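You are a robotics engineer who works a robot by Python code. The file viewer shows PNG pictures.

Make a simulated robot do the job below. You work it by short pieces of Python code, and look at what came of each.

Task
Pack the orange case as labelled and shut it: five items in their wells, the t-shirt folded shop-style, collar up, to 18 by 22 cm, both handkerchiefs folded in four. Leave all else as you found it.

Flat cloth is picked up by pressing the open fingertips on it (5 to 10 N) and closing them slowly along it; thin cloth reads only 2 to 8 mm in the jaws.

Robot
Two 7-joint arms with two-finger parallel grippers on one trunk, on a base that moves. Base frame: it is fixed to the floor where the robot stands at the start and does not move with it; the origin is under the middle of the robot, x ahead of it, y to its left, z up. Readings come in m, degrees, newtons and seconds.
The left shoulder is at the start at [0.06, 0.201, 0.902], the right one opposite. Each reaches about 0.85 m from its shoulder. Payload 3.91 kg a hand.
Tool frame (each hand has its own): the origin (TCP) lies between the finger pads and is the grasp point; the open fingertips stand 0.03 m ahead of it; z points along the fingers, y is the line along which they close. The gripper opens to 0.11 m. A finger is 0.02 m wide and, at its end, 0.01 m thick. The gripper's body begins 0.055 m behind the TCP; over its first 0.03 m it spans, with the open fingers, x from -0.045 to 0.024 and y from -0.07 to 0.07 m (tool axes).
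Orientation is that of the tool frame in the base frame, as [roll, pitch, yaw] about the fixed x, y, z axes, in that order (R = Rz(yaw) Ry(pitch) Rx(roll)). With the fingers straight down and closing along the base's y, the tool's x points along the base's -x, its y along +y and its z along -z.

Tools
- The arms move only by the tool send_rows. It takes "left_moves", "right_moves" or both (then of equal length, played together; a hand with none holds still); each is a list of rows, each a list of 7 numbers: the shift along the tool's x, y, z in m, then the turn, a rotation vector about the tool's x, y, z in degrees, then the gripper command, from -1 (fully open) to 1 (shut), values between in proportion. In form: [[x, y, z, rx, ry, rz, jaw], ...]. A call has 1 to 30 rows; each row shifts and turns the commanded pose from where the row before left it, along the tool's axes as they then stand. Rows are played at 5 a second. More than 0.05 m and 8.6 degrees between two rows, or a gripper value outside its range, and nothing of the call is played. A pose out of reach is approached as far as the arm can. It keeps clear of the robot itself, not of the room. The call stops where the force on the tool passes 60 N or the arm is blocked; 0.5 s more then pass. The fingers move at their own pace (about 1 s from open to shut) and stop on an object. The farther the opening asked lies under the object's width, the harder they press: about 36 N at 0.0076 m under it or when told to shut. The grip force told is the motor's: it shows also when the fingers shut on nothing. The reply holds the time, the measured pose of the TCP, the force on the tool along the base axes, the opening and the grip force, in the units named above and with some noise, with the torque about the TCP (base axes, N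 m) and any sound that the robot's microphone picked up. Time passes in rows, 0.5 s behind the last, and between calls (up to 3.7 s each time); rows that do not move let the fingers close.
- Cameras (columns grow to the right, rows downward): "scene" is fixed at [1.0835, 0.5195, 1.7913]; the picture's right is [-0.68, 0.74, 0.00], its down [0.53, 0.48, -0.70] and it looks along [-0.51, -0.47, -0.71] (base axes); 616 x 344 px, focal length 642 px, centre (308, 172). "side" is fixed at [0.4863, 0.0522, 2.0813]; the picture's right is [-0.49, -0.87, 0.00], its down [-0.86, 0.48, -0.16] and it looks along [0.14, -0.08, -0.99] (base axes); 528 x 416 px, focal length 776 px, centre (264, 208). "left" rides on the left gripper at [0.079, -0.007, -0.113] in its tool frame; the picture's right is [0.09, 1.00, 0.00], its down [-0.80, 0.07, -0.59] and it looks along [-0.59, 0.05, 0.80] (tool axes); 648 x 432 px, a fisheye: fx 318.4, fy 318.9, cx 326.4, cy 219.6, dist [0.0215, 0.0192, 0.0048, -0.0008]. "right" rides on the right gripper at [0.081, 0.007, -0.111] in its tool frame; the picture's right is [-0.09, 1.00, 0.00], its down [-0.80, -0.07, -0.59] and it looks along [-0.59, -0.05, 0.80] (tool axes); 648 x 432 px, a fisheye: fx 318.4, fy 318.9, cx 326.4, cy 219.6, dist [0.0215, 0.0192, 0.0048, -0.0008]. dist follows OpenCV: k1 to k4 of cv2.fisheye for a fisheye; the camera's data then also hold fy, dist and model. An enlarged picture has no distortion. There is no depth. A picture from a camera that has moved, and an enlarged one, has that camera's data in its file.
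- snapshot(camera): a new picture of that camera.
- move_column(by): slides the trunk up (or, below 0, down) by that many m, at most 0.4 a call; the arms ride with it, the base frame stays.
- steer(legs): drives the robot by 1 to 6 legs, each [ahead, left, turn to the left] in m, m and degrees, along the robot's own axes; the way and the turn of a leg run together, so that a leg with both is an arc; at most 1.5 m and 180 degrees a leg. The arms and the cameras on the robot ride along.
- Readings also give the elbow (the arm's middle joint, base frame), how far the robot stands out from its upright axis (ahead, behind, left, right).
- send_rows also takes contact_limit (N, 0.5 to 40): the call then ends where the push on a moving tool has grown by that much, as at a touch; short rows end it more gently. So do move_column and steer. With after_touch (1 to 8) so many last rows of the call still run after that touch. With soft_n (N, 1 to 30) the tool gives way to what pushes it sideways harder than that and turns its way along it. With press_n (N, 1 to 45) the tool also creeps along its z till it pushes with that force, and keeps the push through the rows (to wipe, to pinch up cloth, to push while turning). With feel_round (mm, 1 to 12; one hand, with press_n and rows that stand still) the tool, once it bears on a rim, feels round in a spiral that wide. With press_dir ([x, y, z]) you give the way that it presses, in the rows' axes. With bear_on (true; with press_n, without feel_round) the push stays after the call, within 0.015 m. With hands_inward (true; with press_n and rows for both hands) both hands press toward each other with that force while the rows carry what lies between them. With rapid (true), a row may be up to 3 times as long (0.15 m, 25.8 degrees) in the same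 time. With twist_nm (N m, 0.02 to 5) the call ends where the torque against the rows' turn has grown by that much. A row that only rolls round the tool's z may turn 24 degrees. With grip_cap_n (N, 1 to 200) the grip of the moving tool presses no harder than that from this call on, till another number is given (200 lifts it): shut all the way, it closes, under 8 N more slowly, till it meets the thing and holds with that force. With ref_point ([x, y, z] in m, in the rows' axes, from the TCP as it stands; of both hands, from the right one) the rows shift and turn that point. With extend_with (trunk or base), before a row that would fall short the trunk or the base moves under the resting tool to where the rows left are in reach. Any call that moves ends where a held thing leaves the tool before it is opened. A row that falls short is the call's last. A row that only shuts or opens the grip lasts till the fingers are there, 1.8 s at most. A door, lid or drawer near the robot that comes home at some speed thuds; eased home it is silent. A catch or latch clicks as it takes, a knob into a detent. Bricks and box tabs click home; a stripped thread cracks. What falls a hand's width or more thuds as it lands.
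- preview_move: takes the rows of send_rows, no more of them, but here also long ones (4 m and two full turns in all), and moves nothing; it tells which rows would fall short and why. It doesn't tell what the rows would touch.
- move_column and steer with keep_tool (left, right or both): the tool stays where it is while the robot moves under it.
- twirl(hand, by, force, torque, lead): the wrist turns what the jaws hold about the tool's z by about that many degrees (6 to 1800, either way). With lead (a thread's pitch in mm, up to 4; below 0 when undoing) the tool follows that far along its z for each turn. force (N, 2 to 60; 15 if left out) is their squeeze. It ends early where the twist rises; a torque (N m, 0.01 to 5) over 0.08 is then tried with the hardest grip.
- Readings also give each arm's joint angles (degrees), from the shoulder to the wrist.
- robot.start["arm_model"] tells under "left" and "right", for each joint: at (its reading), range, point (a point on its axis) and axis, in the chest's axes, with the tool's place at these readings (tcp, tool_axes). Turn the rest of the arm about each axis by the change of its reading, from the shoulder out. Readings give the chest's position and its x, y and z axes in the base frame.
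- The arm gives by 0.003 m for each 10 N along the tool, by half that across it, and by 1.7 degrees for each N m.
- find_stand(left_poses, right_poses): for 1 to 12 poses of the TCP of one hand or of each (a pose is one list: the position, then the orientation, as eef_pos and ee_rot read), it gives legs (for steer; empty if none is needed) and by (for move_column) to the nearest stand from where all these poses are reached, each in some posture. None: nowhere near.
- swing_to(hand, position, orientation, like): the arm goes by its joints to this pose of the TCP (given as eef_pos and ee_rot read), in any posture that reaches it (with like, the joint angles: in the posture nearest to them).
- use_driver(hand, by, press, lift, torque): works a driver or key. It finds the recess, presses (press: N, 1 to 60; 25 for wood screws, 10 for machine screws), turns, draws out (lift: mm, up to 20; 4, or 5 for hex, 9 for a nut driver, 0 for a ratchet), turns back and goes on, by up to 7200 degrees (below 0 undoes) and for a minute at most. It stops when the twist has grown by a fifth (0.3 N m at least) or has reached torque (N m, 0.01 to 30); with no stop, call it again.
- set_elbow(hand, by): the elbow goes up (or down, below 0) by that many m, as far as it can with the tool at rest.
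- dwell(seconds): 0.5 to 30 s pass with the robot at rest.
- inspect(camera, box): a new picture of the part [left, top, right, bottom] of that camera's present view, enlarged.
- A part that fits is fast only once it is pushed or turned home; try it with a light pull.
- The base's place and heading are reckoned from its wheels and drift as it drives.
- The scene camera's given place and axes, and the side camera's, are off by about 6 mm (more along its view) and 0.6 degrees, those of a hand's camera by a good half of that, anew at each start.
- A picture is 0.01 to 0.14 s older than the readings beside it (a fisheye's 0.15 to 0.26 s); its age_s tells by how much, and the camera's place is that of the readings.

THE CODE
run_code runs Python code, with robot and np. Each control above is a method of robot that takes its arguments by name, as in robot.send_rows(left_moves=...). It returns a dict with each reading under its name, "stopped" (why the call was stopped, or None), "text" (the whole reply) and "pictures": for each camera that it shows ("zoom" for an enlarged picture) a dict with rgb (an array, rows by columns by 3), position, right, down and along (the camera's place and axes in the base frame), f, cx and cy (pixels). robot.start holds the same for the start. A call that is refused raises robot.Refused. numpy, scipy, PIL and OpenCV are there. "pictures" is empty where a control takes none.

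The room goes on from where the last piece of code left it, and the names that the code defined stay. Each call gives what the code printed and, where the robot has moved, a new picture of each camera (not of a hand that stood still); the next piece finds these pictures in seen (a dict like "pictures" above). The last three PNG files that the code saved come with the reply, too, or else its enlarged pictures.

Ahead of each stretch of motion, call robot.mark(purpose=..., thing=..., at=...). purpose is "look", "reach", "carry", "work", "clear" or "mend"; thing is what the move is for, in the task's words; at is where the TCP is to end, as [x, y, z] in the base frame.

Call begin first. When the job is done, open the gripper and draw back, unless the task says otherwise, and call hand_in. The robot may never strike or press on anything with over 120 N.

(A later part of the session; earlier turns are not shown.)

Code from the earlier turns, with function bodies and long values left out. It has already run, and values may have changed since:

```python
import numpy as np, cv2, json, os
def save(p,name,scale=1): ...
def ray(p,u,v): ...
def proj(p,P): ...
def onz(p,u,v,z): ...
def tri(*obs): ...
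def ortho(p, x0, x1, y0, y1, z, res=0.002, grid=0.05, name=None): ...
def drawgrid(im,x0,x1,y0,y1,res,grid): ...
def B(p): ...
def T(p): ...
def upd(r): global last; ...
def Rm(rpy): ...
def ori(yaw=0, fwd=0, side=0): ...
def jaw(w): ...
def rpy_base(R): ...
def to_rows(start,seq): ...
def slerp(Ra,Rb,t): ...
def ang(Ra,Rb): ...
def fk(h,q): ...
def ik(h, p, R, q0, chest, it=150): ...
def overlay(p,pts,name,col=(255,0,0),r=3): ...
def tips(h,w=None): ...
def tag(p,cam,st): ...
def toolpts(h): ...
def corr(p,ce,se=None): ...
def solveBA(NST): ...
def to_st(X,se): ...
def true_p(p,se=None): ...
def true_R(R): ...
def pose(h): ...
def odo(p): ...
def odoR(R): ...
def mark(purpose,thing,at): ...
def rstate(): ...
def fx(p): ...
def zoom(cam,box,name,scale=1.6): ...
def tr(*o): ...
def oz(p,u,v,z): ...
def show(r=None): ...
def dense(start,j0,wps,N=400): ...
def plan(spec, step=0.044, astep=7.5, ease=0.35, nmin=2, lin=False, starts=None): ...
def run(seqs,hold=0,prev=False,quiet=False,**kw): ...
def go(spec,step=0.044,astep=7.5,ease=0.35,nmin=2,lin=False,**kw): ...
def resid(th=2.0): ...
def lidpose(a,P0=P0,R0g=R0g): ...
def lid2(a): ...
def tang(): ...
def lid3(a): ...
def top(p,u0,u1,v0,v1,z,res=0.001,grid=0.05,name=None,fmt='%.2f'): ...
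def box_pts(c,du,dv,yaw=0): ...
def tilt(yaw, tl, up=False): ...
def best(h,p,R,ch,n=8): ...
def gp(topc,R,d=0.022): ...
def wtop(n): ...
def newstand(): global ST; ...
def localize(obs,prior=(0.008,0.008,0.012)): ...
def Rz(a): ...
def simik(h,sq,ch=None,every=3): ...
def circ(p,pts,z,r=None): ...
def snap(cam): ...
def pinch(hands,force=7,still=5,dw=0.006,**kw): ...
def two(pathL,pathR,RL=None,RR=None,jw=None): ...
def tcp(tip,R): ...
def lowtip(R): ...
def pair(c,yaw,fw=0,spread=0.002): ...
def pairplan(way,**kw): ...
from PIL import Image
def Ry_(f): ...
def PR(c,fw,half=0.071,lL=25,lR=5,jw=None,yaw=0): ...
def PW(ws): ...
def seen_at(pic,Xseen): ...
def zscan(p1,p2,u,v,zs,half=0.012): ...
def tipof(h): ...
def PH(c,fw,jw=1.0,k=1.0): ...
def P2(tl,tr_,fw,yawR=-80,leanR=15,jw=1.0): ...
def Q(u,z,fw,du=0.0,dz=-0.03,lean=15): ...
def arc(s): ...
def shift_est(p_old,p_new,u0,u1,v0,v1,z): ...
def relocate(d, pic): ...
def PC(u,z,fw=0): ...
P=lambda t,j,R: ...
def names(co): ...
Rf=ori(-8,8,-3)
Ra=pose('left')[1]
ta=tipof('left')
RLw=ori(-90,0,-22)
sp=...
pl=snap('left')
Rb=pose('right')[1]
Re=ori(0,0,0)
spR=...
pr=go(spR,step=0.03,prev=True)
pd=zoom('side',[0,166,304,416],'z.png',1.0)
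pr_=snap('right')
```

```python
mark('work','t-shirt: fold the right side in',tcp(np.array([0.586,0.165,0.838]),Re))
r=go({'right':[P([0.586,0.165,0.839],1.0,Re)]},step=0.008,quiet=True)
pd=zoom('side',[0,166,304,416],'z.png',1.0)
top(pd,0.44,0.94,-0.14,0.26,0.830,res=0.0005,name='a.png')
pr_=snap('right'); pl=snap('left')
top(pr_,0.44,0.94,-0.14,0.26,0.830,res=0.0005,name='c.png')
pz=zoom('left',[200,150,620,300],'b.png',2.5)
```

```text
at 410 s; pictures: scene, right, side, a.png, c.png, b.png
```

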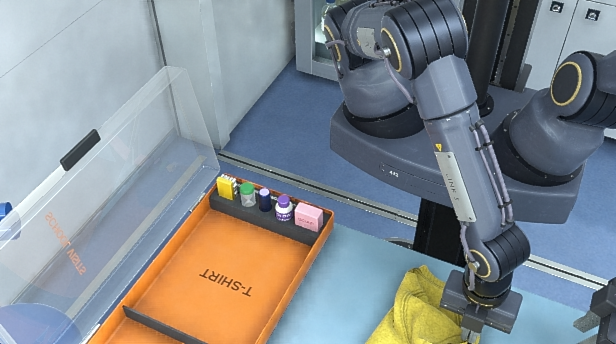

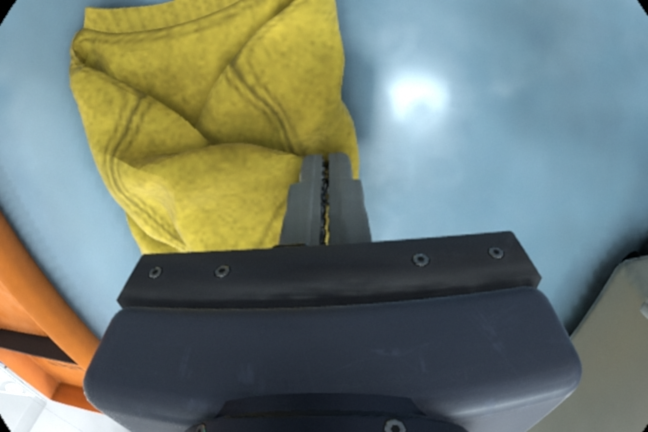

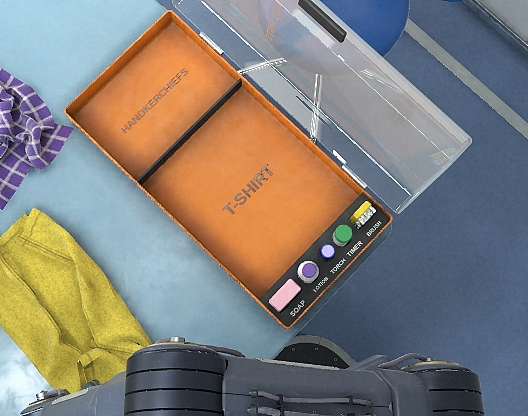

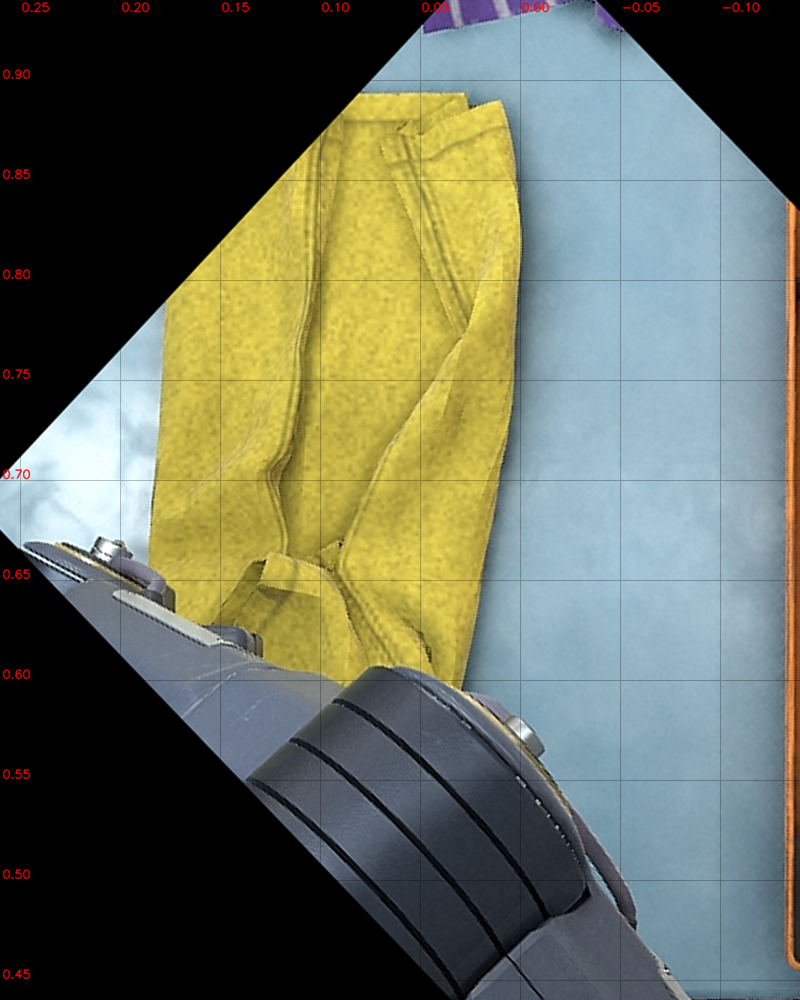

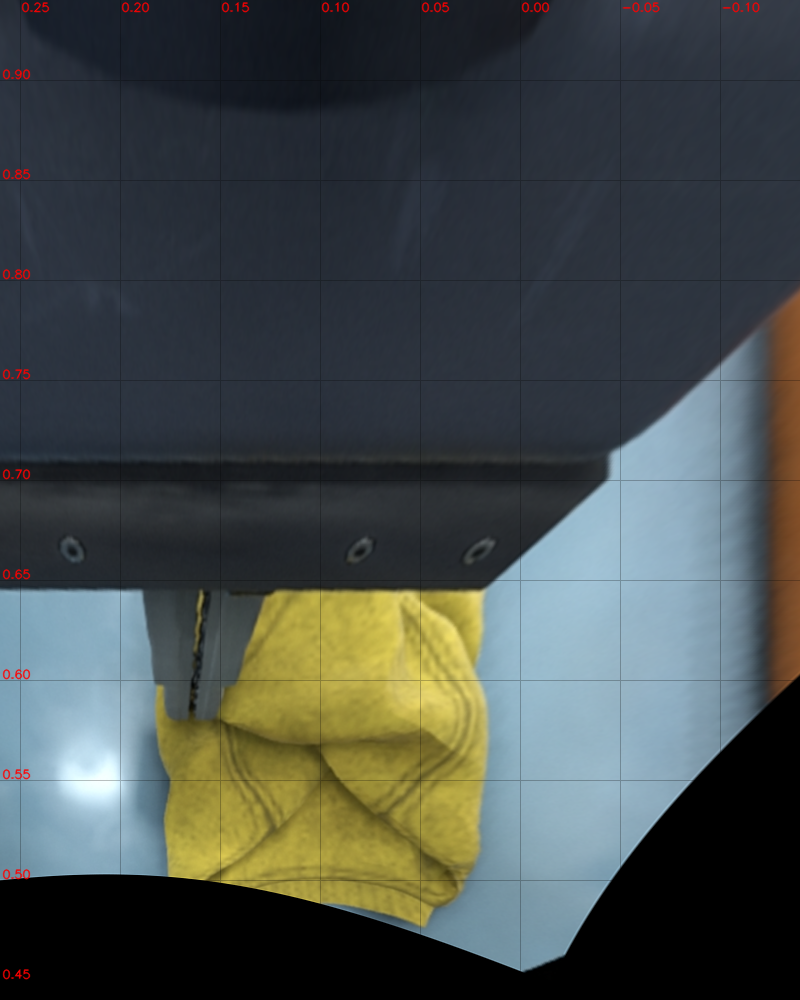

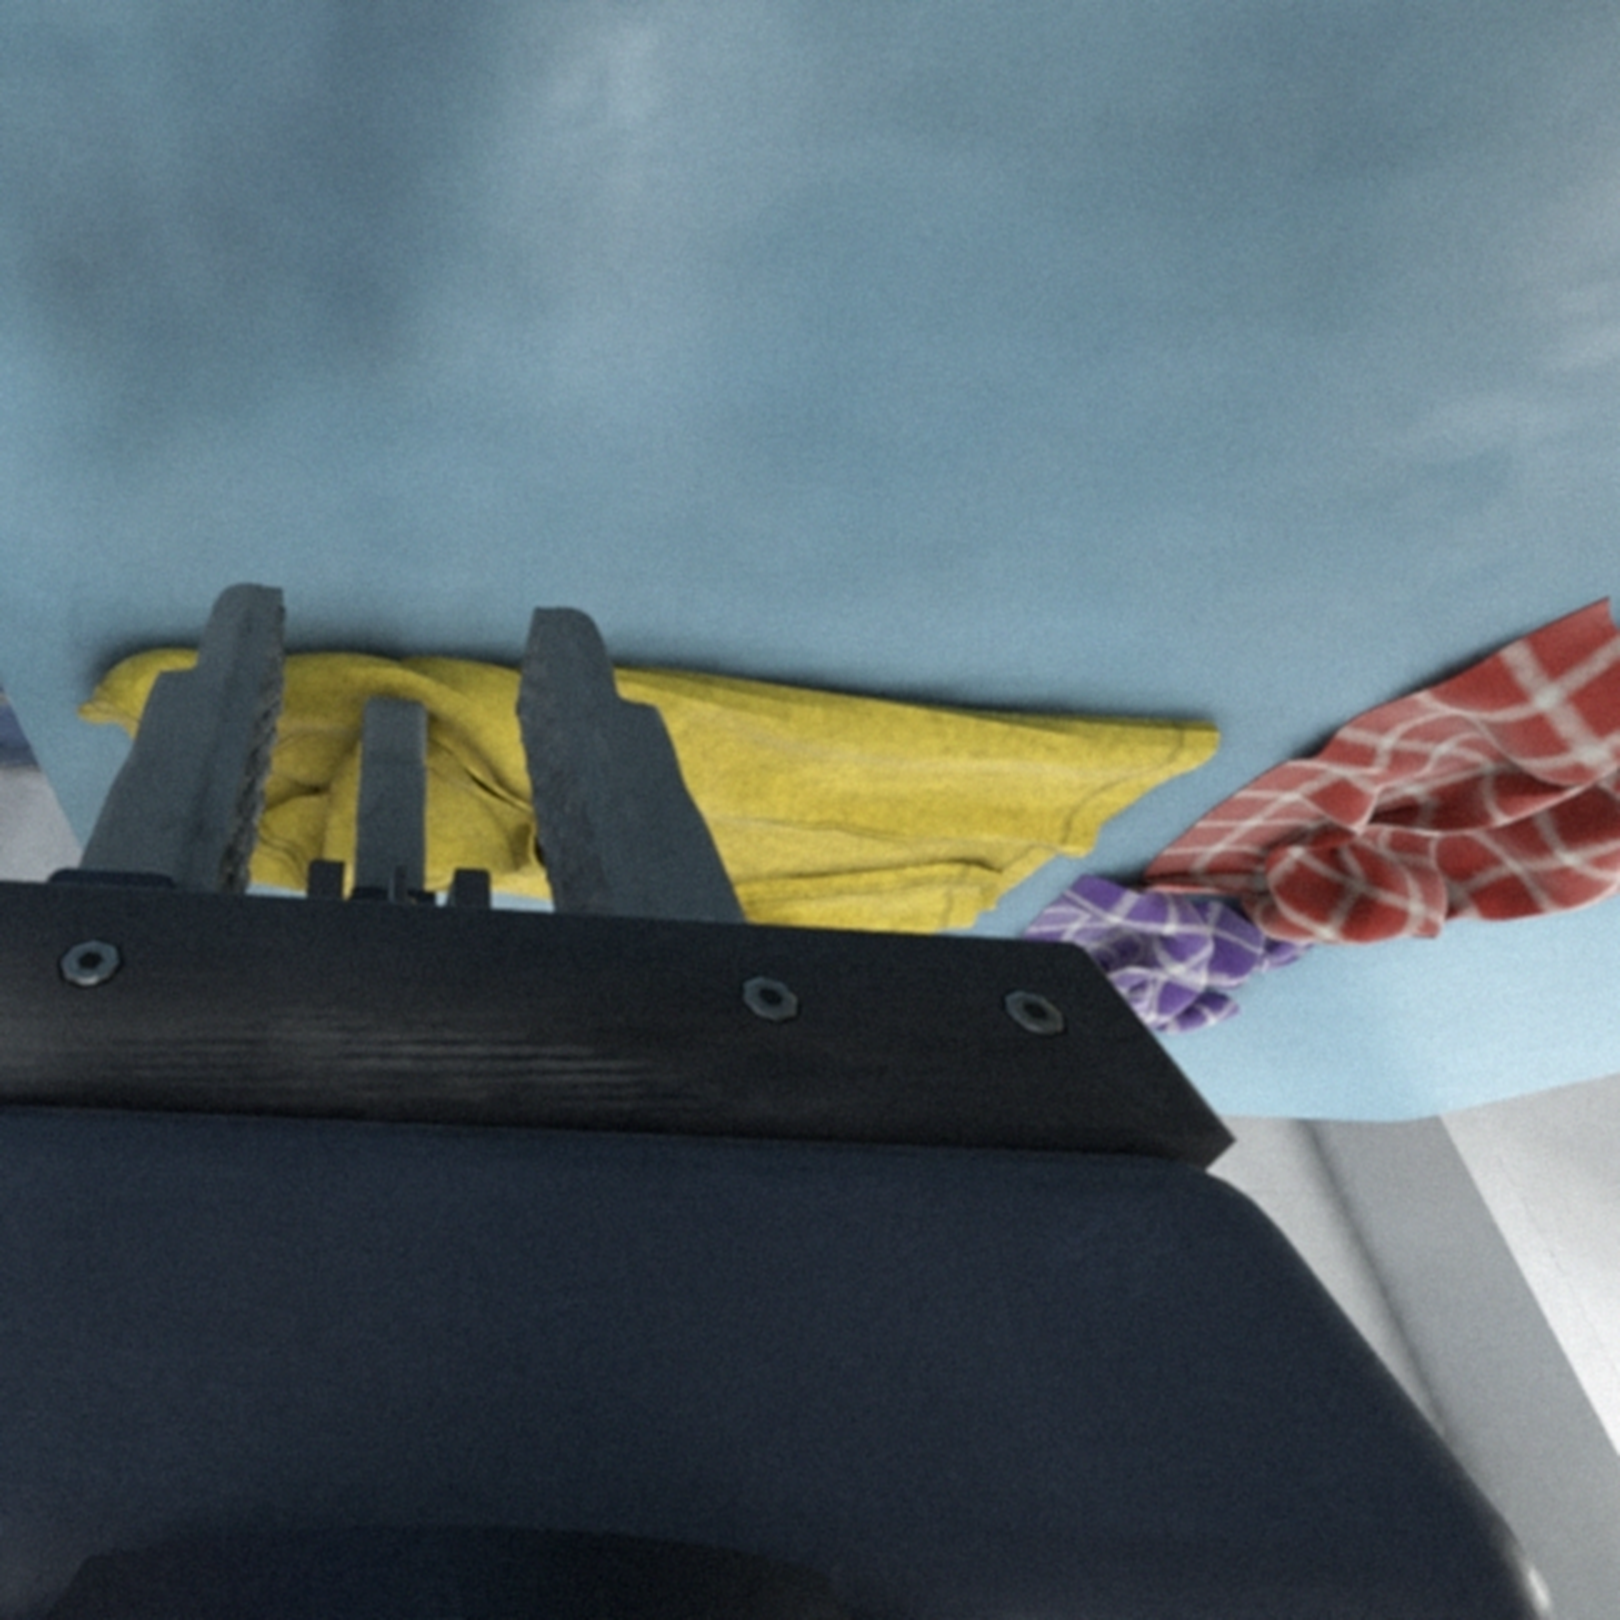

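```python
Ra=pose('right')[1]; ta=tipof('right')
Rf=ori(18,10,0)
mark('clear','t-shirt',tcp(ta+[0,0,0.04],Ra))
r=go({'right':[P(ta+[0,-0.002,0.001],jaw(0.014),Ra),P(ta+[0,-0.003,0.003],jaw(0.014),Ra)]},quiet=True)
mark('reach','t-shirt: right flap edge',tcp(np.array([0.805,0.036,0.858]),Rf))
sp={'right':[P(ta+[0,-0.003,0.04],jaw(0.016),Ra),P([0.70,0.10,0.90],jaw(0.028),slerp(Ra,Rf,0.5)),P([0.795,0.038,0.872],jaw(0.030),Rf),P([0.803,0.036,0.858],jaw(0.030),Rf)]}
pr=go(sp,prev=True)
if 'every row' in pr['text']:
    r=go(sp,quiet=True)
pd=zoom('side',[0,166,304,416],'z.png',1.0)
top(pd,0.44,0.94,-0.14,0.26,0.830,res=0.0005,name='a.png')
pr_=snap('right'); pl=snap('left')
top(pr_,0.70,0.90,-0.05,0.15,0.830,res=0.00025,grid=0.02,name='c.png')
Image.fromarray(pr_['rgb']).resize((1296,864),Image.LANCZOS).save('b.png')
```

```text
9 rows; every row is in reach
at 414 s; pictures: scene, right, side, a.png, c.png, b.png
```

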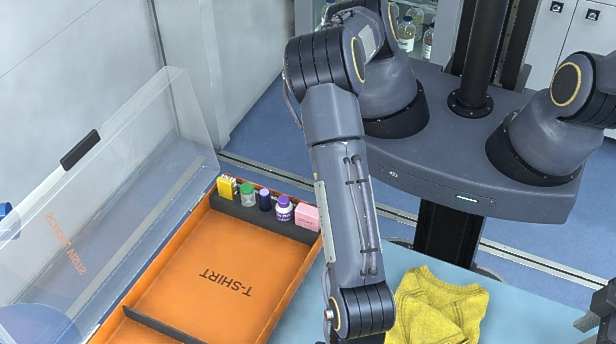

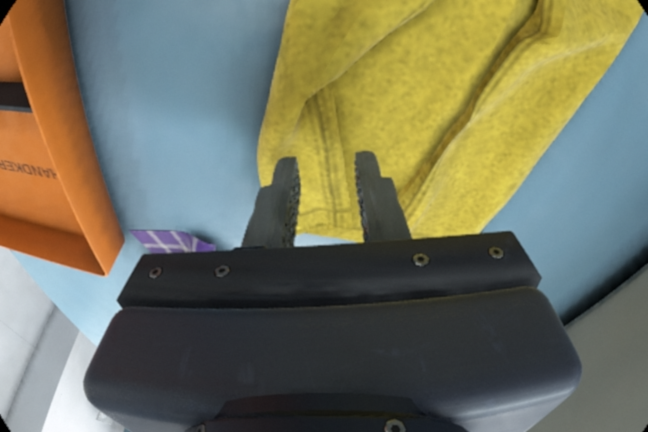

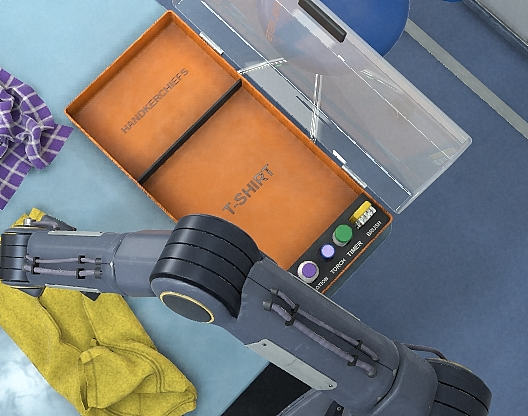

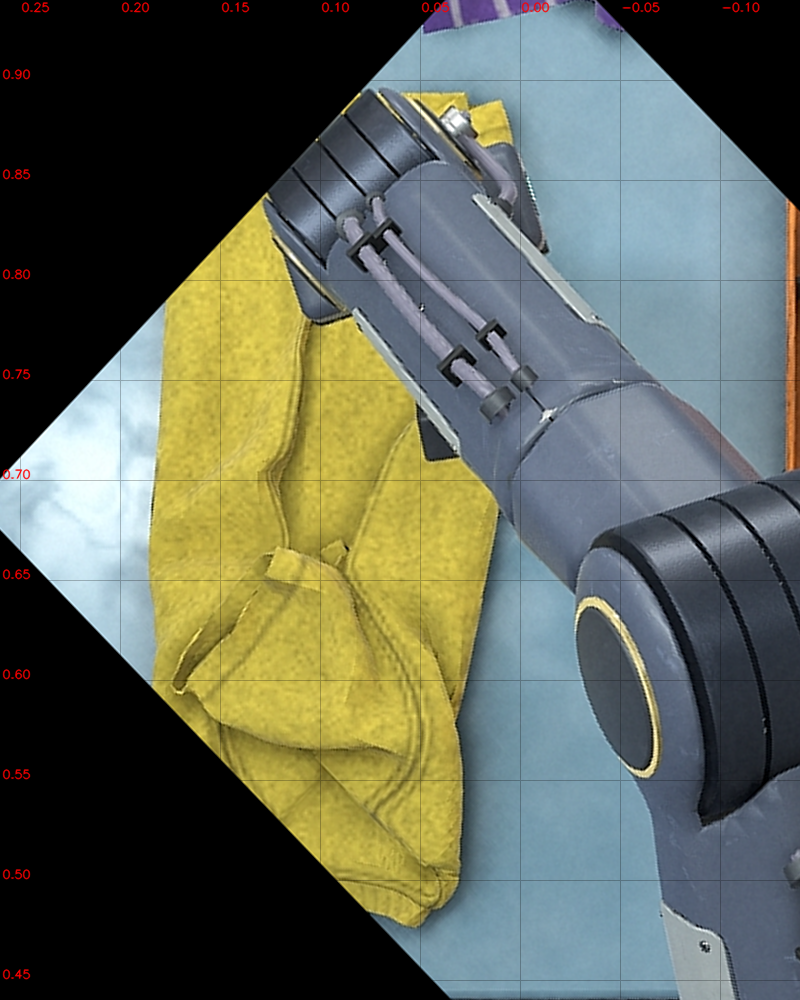

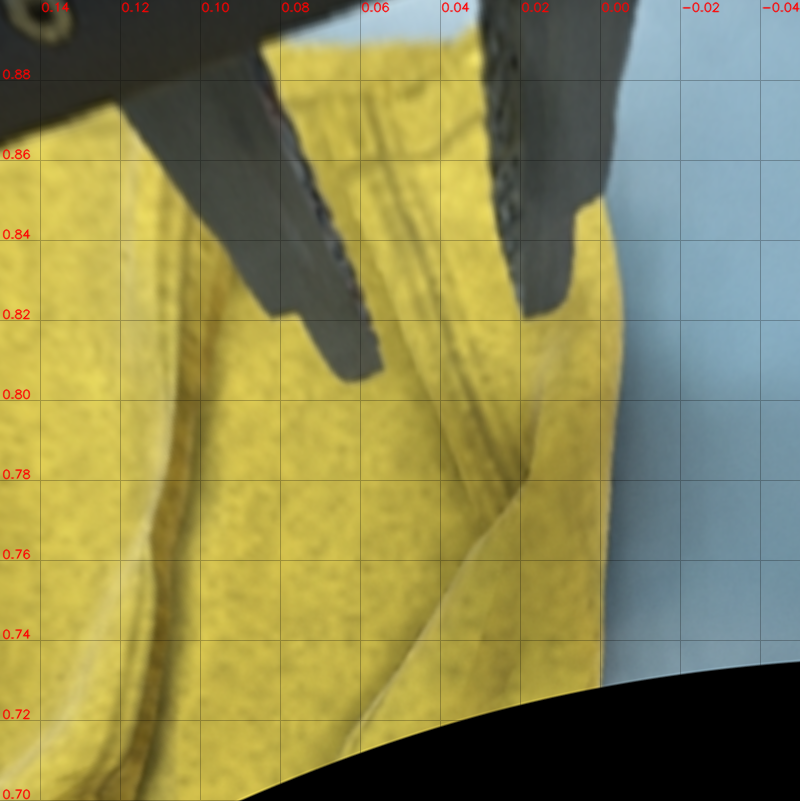

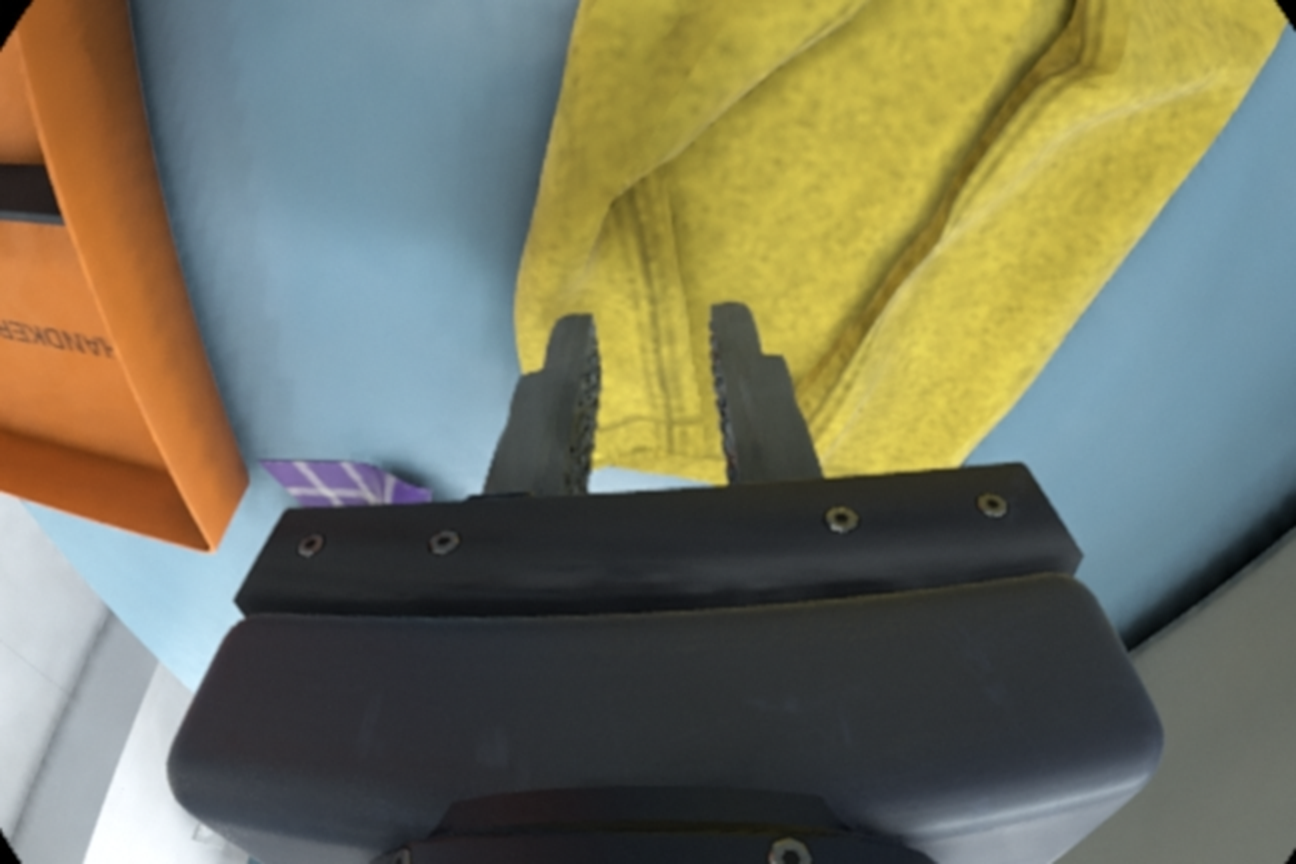

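```python
tp=np.array([0.812,0.041,0.8275])
mark('reach','t-shirt: right flap edge',tcp(tp,Rf))
s1=plan({'right':[P(tp,jaw(0.028),Rf)]},step=0.012)
ws=s1['right']+[P(tp,jaw(0.028),Rf)]+[P(tp,jaw(w),Rf) for w in (0.022,0.016,0.010,0.004)]+[P(tp,1.0,Rf)]*3
r=run({'right':ws})
print(tipof('right'))
pr_=snap('right')
Image.fromarray(pr_['rgb']).resize((1296,864),Image.LANCZOS).save('b.png')
```

```text
| right joints allow a turn about the tool's z of: [190.0, -210.0]
left p [0.5798 0.3231 0.9579] z [-0.    -0.373 -0.928] y [ 1.    -0.001  0.   ] w 0.0392 gf 0.1 F [ 0.4 -0.2  0. ] el [0.4 0.4 1.4] q [29.4, 26.9, 3.2, 113.5, 0.3, 40.4, -117.0]
right p [0.807  0.0409 0.8566] z [ 0.173  0.    -0.985] y [-0.304  0.951 -0.053] w 0.0021 gf 36.2 F [-0.2  0.1  0.3] el [ 0.57 -0.1   1.26] q [-19.2, 76.1, -1.0, 62.9, -32.3, 42.3, 23.8]
robot [0.2071 0.0274 1.1462 0.1621] t 417.9 [-0.591, -0.001]
[0.8122 0.0409 0.8271]
at 418 s; pictures: scene, right, side, b.png
```

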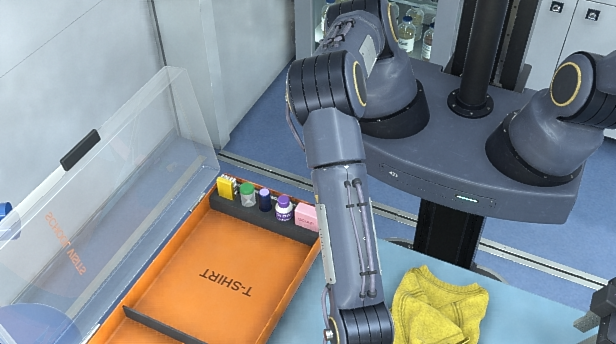

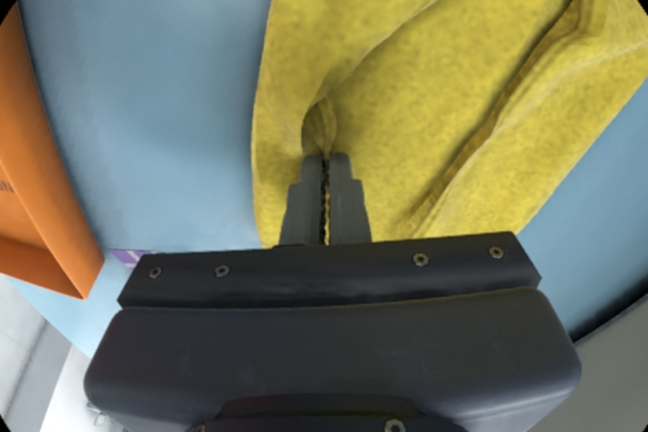

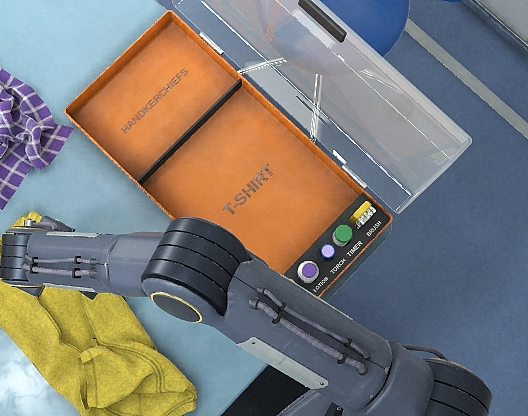

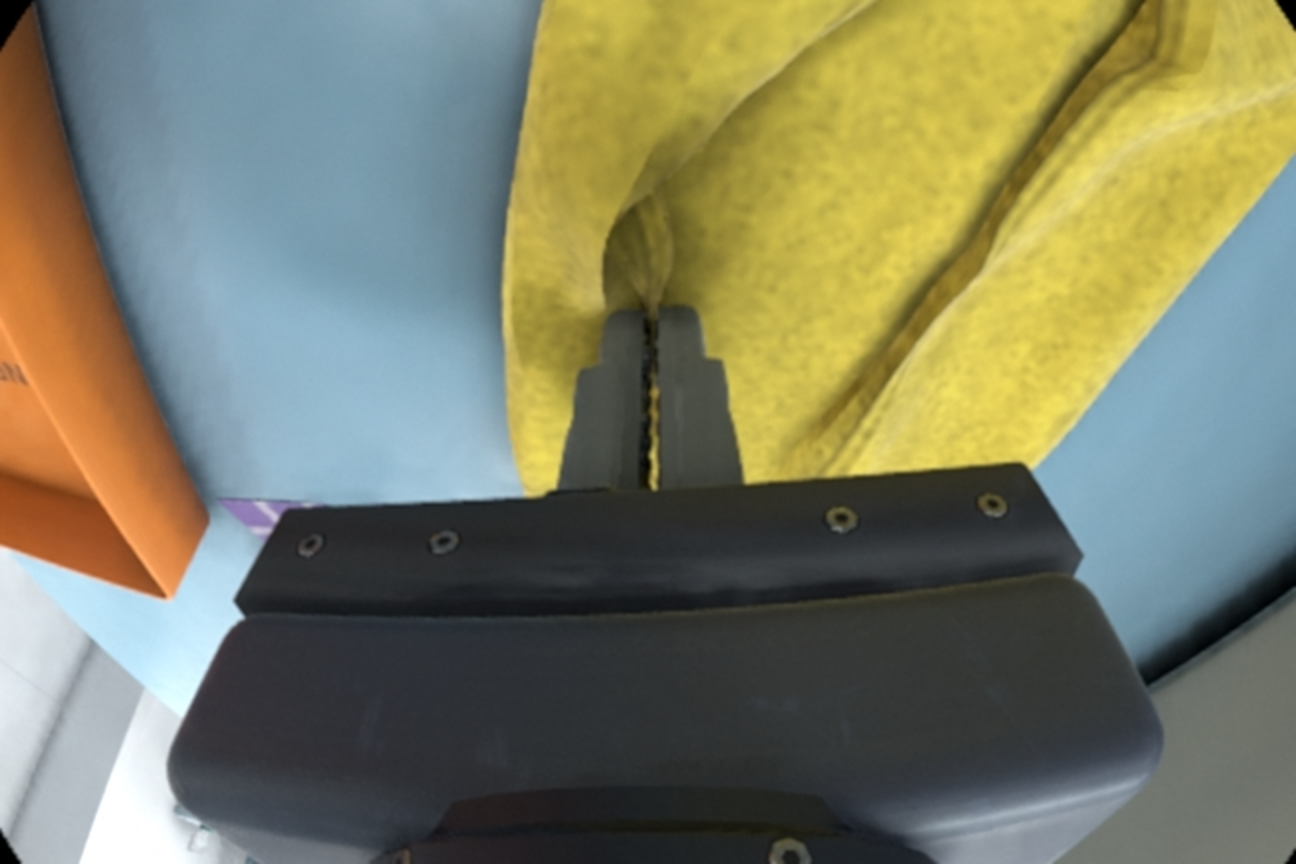

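```python
Rg_=ori(-2,10,0)
mark('work','t-shirt: widen the right flap',tcp(np.array([0.830,0.084,0.836]),Rg_))
r=go({'right':[P([0.820,0.050,0.850],1.0,slerp(Rf,Rg_,0.4)),P([0.828,0.074,0.850],1.0,Rg_),P([0.830,0.084,0.837],1.0,Rg_)]},step=0.014,quiet=True)
pd=zoom('side',[0,166,304,416],'z.png',1.0)
top(pd,0.44,0.94,-0.14,0.26,0.830,res=0.0005,name='a.png')
pr_=snap('right'); pl=snap('left')
top(pr_,0.70,0.94,-0.04,0.20,0.830,res=0.0003,grid=0.02,name='c.png')
Image.fromarray(np.hstack([pl['rgb'],pr_['rgb']])).resize((1944,648)).save('b.png')
```

```text
at 420 s; pictures: scene, right, side, a.png, c.png, b.png
```

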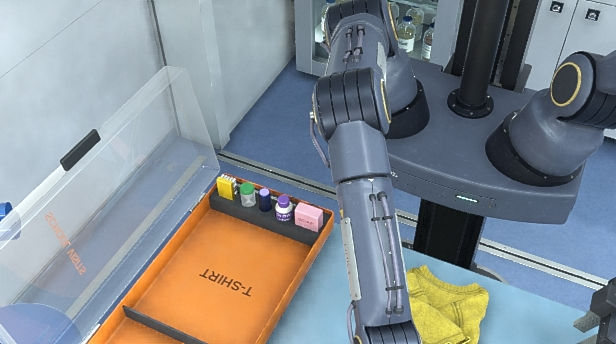

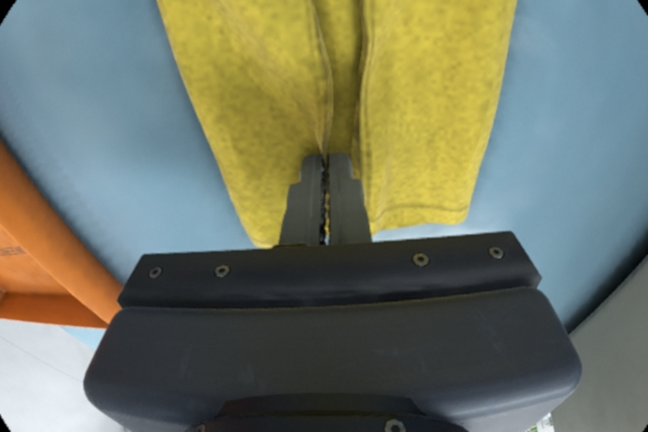

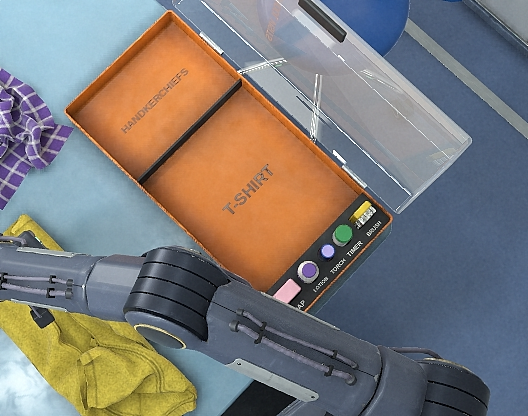

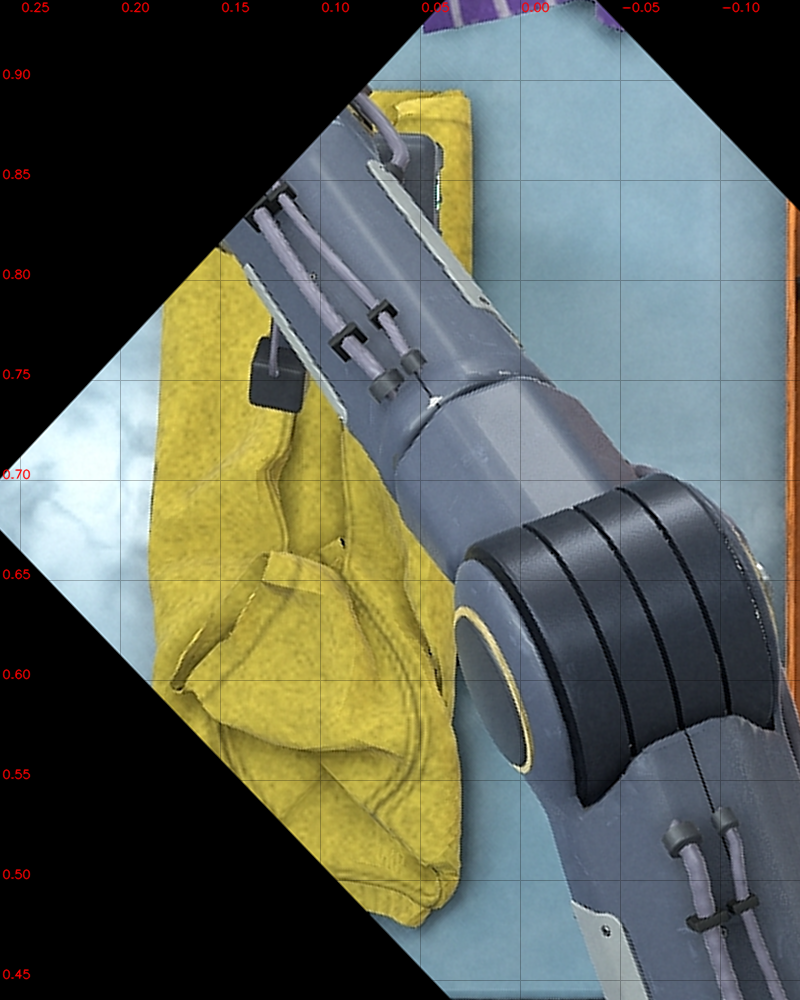

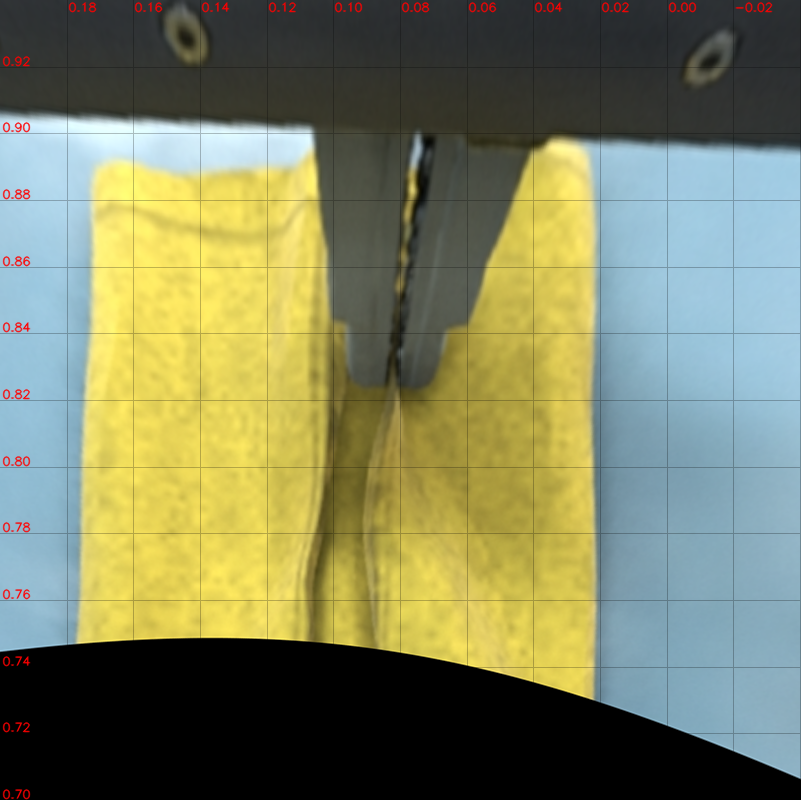

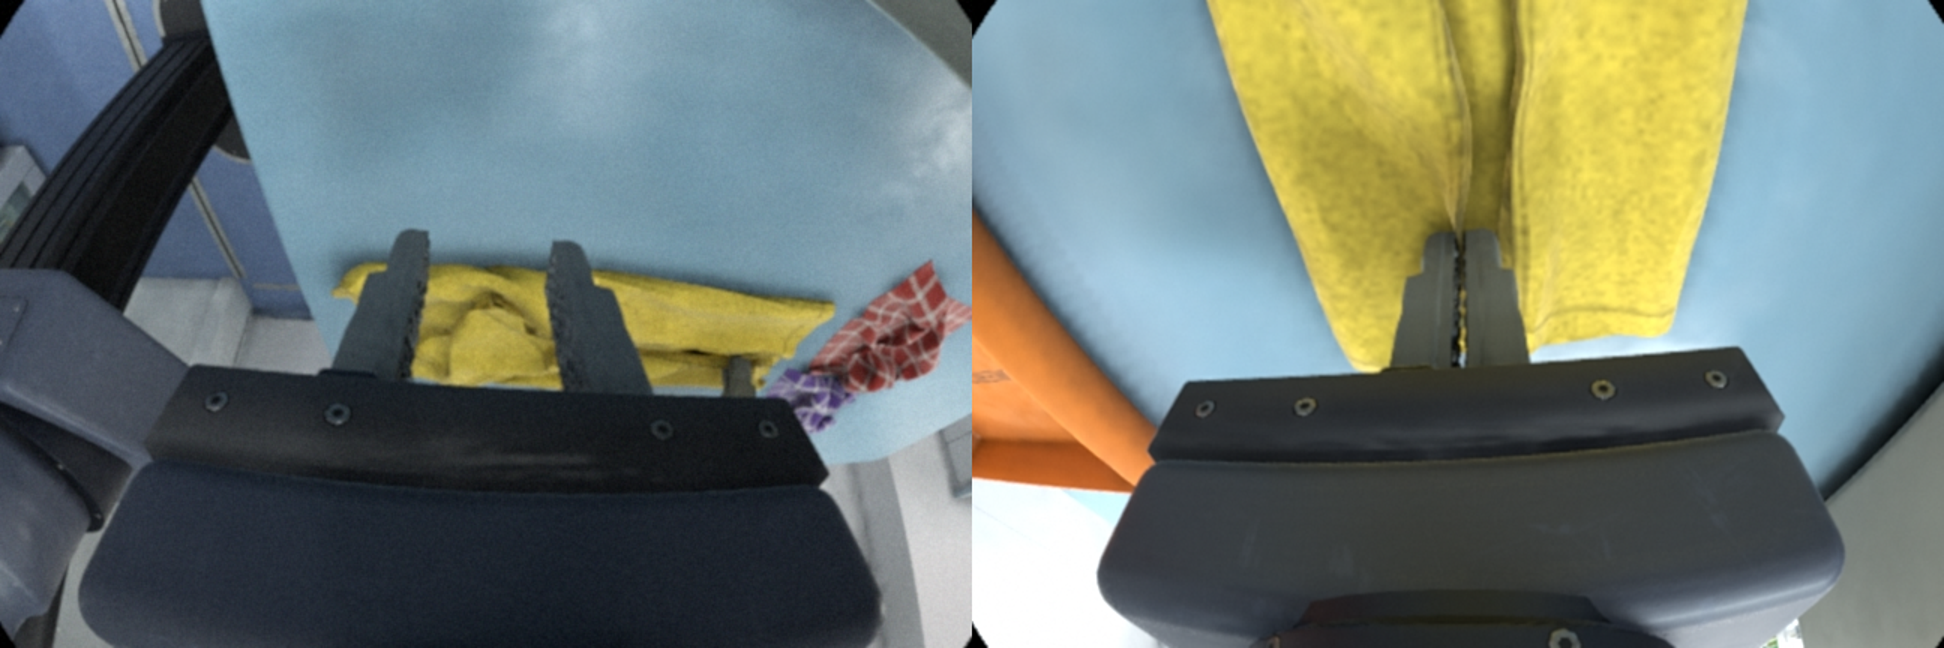

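```python
mark('work','t-shirt: lay the right flap down',tcp(np.array([0.830,0.076,0.833]),Rg_))
r=run({'right':[P([0.830,0.080,0.835],1.0,Rg_),P([0.830,0.076,0.833],1.0,Rg_),P([0.830,0.076,0.833],jaw(0.016),Rg_),P([0.830,0.076,0.834],jaw(0.016),Rg_),P([0.830,0.076,0.835],jaw(0.016),Rg_)]},quiet=True)
RRw=ori(-90,0,10)
mark('reach','t-shirt: right shoulder',tcp(np.array([0.53,-0.03,0.93]),RRw))
sp={'right':[P([0.828,0.076,0.872],jaw(0.018),Rg_),P([0.68,0.01,0.94],jaw(0.04),slerp(Rg_,RRw,0.5)),P([0.54,-0.04,0.935],jaw(0.04),RRw)]}
pr=go(sp,prev=True)
if 'every row' in pr['text']:
    r=go(sp)
pd=zoom('side',[0,166,304,416],'z.png',1.0)
top(pd,0.44,0.94,-0.14,0.26,0.830,res=0.0005,name='a.png')
pr_=snap('right'); pl=snap('left')
top(pr_,0.44,0.68,-0.02,0.22,0.832,res=0.0003,grid=0.02,name='c.png')
psn=zoom('scene',[380,250,520,344],'b.png',2)
```

```text
15 rows; every row is in reach
  | right joints allow a turn about the tool's z of: [120.0, -340.0]
left p [0.5797 0.3228 0.958 ] z [-0.    -0.373 -0.928] y [ 1.    -0.001  0.   ] w 0.0392 gf 0.0 F [ 0.2 -0.5 -0.2] el [0.4 0.4 1.4] q [29.3, 27.1, 3.1, 113.4, 0.3, 40.4, -117.0]
right p [ 0.5393 -0.0473  0.9636] z [ 0.001  0.174 -0.985] y [1.    0.004 0.002] w 0.0409 gf 0.1 F [-0.2  0.3 -0.5] el [ 0.43 -0.17  1.44] q [-34.2, 34.9, -18.3, 127.6, 2.2, 22.0, 106.5]
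robot [0.2063 0.027  1.1468 0.1621] t 424.9 [-0.591, -0.001]
at 425 s; pictures: scene, right, side, a.png, c.png, b.png
```

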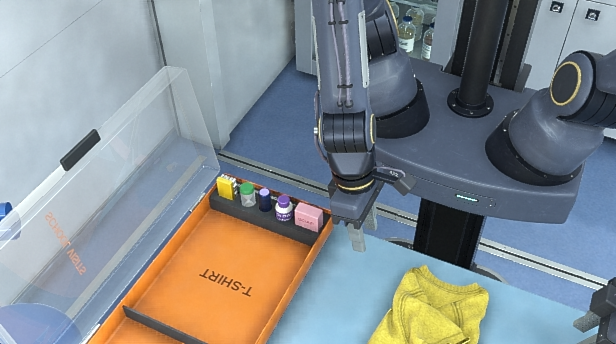

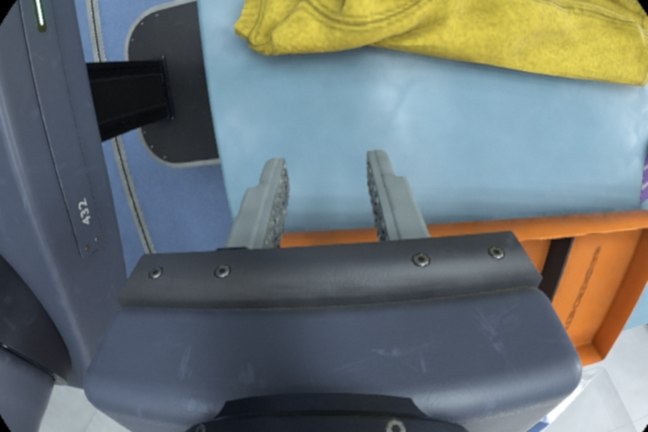

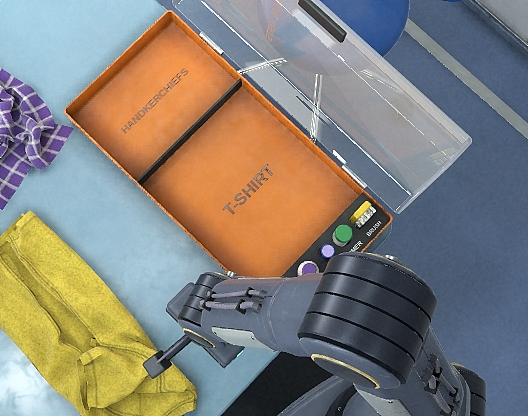

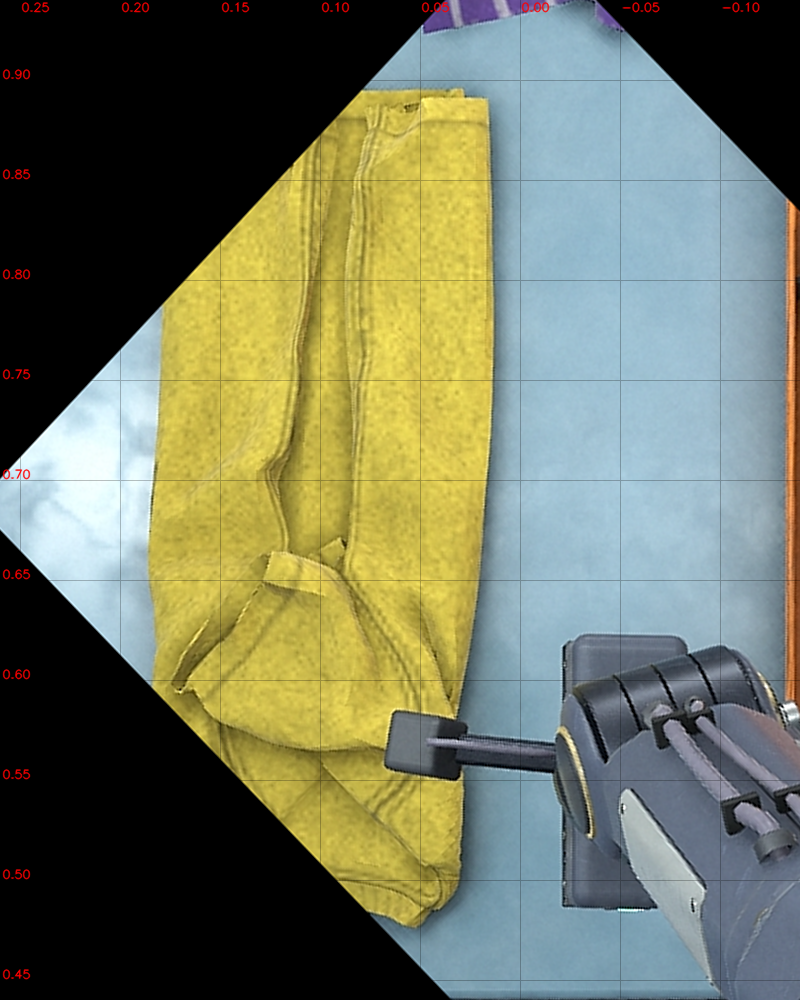

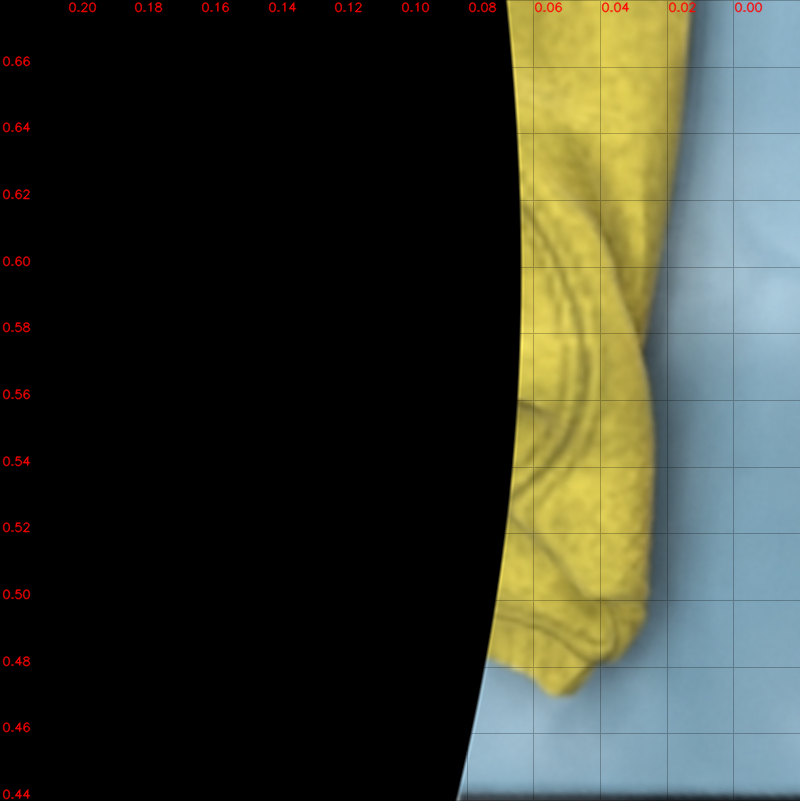

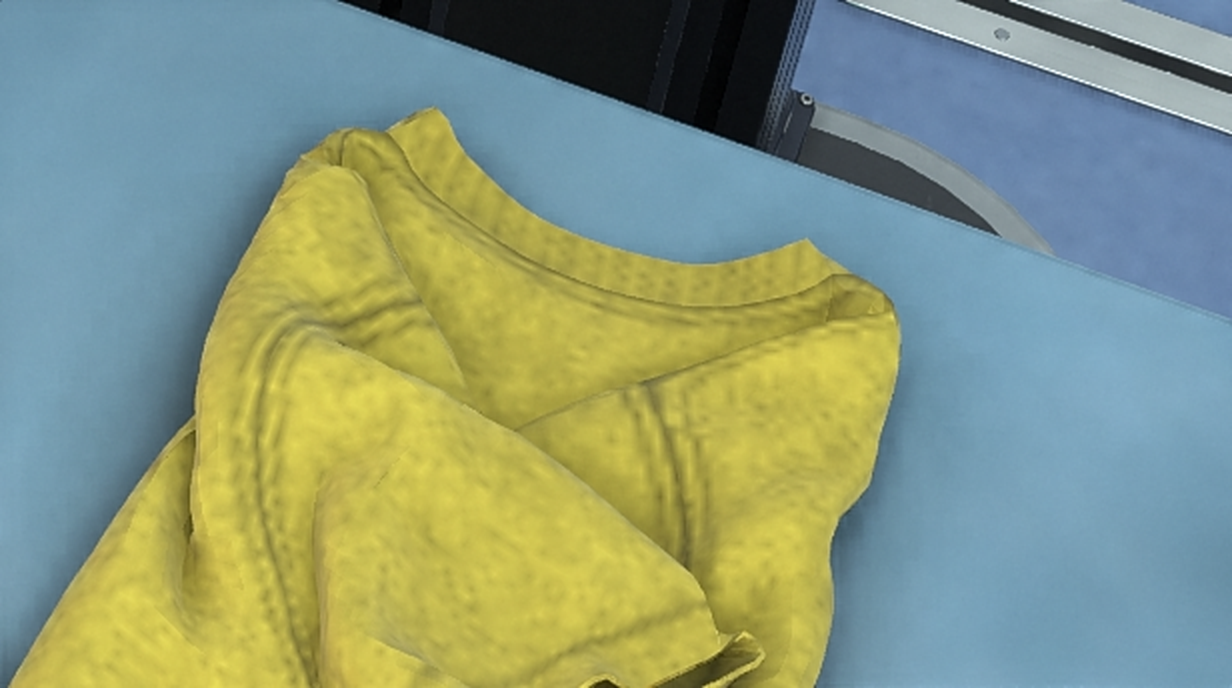

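```python
top(psn,0.44,0.68,-0.02,0.22,0.832,res=0.0003,grid=0.02,name='a.png')
top(pd,0.44,0.68,-0.02,0.22,0.832,res=0.0003,grid=0.02,name='b.png')
zs=np.arange(0.820,0.87,0.001)
for (u,v) in [(0.485,0.055),(0.495,0.04),(0.51,0.045),(0.53,0.045),(0.53,0.06),(0.50,0.08),(0.55,0.06),(0.58,0.1),(0.6,0.12),(0.56,0.13)]:
    print(u,v,zscan(psn,pd,u,v,zs,0.010), zscan(psn,pr_,u,v,zs,0.010))
import dis
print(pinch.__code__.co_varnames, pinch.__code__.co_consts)
```

```text
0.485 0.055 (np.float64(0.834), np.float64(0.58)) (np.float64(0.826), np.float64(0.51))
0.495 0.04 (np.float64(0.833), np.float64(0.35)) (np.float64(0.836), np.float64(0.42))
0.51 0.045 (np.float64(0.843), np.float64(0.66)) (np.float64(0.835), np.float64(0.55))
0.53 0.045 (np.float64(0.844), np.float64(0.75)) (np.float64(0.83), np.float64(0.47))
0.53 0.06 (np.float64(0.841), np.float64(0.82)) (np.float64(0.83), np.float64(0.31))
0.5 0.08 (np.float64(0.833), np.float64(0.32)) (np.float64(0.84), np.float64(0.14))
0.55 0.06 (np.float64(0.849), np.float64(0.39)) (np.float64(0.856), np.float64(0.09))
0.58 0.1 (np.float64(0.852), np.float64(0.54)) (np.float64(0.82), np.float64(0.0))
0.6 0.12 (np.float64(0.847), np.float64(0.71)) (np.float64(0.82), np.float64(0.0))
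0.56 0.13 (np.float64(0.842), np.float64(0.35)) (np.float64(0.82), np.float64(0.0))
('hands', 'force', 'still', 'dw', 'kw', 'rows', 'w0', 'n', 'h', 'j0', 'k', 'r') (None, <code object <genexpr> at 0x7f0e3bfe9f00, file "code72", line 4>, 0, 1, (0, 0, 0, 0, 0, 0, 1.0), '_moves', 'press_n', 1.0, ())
at 425 s; pictures: a.png, b.png
```

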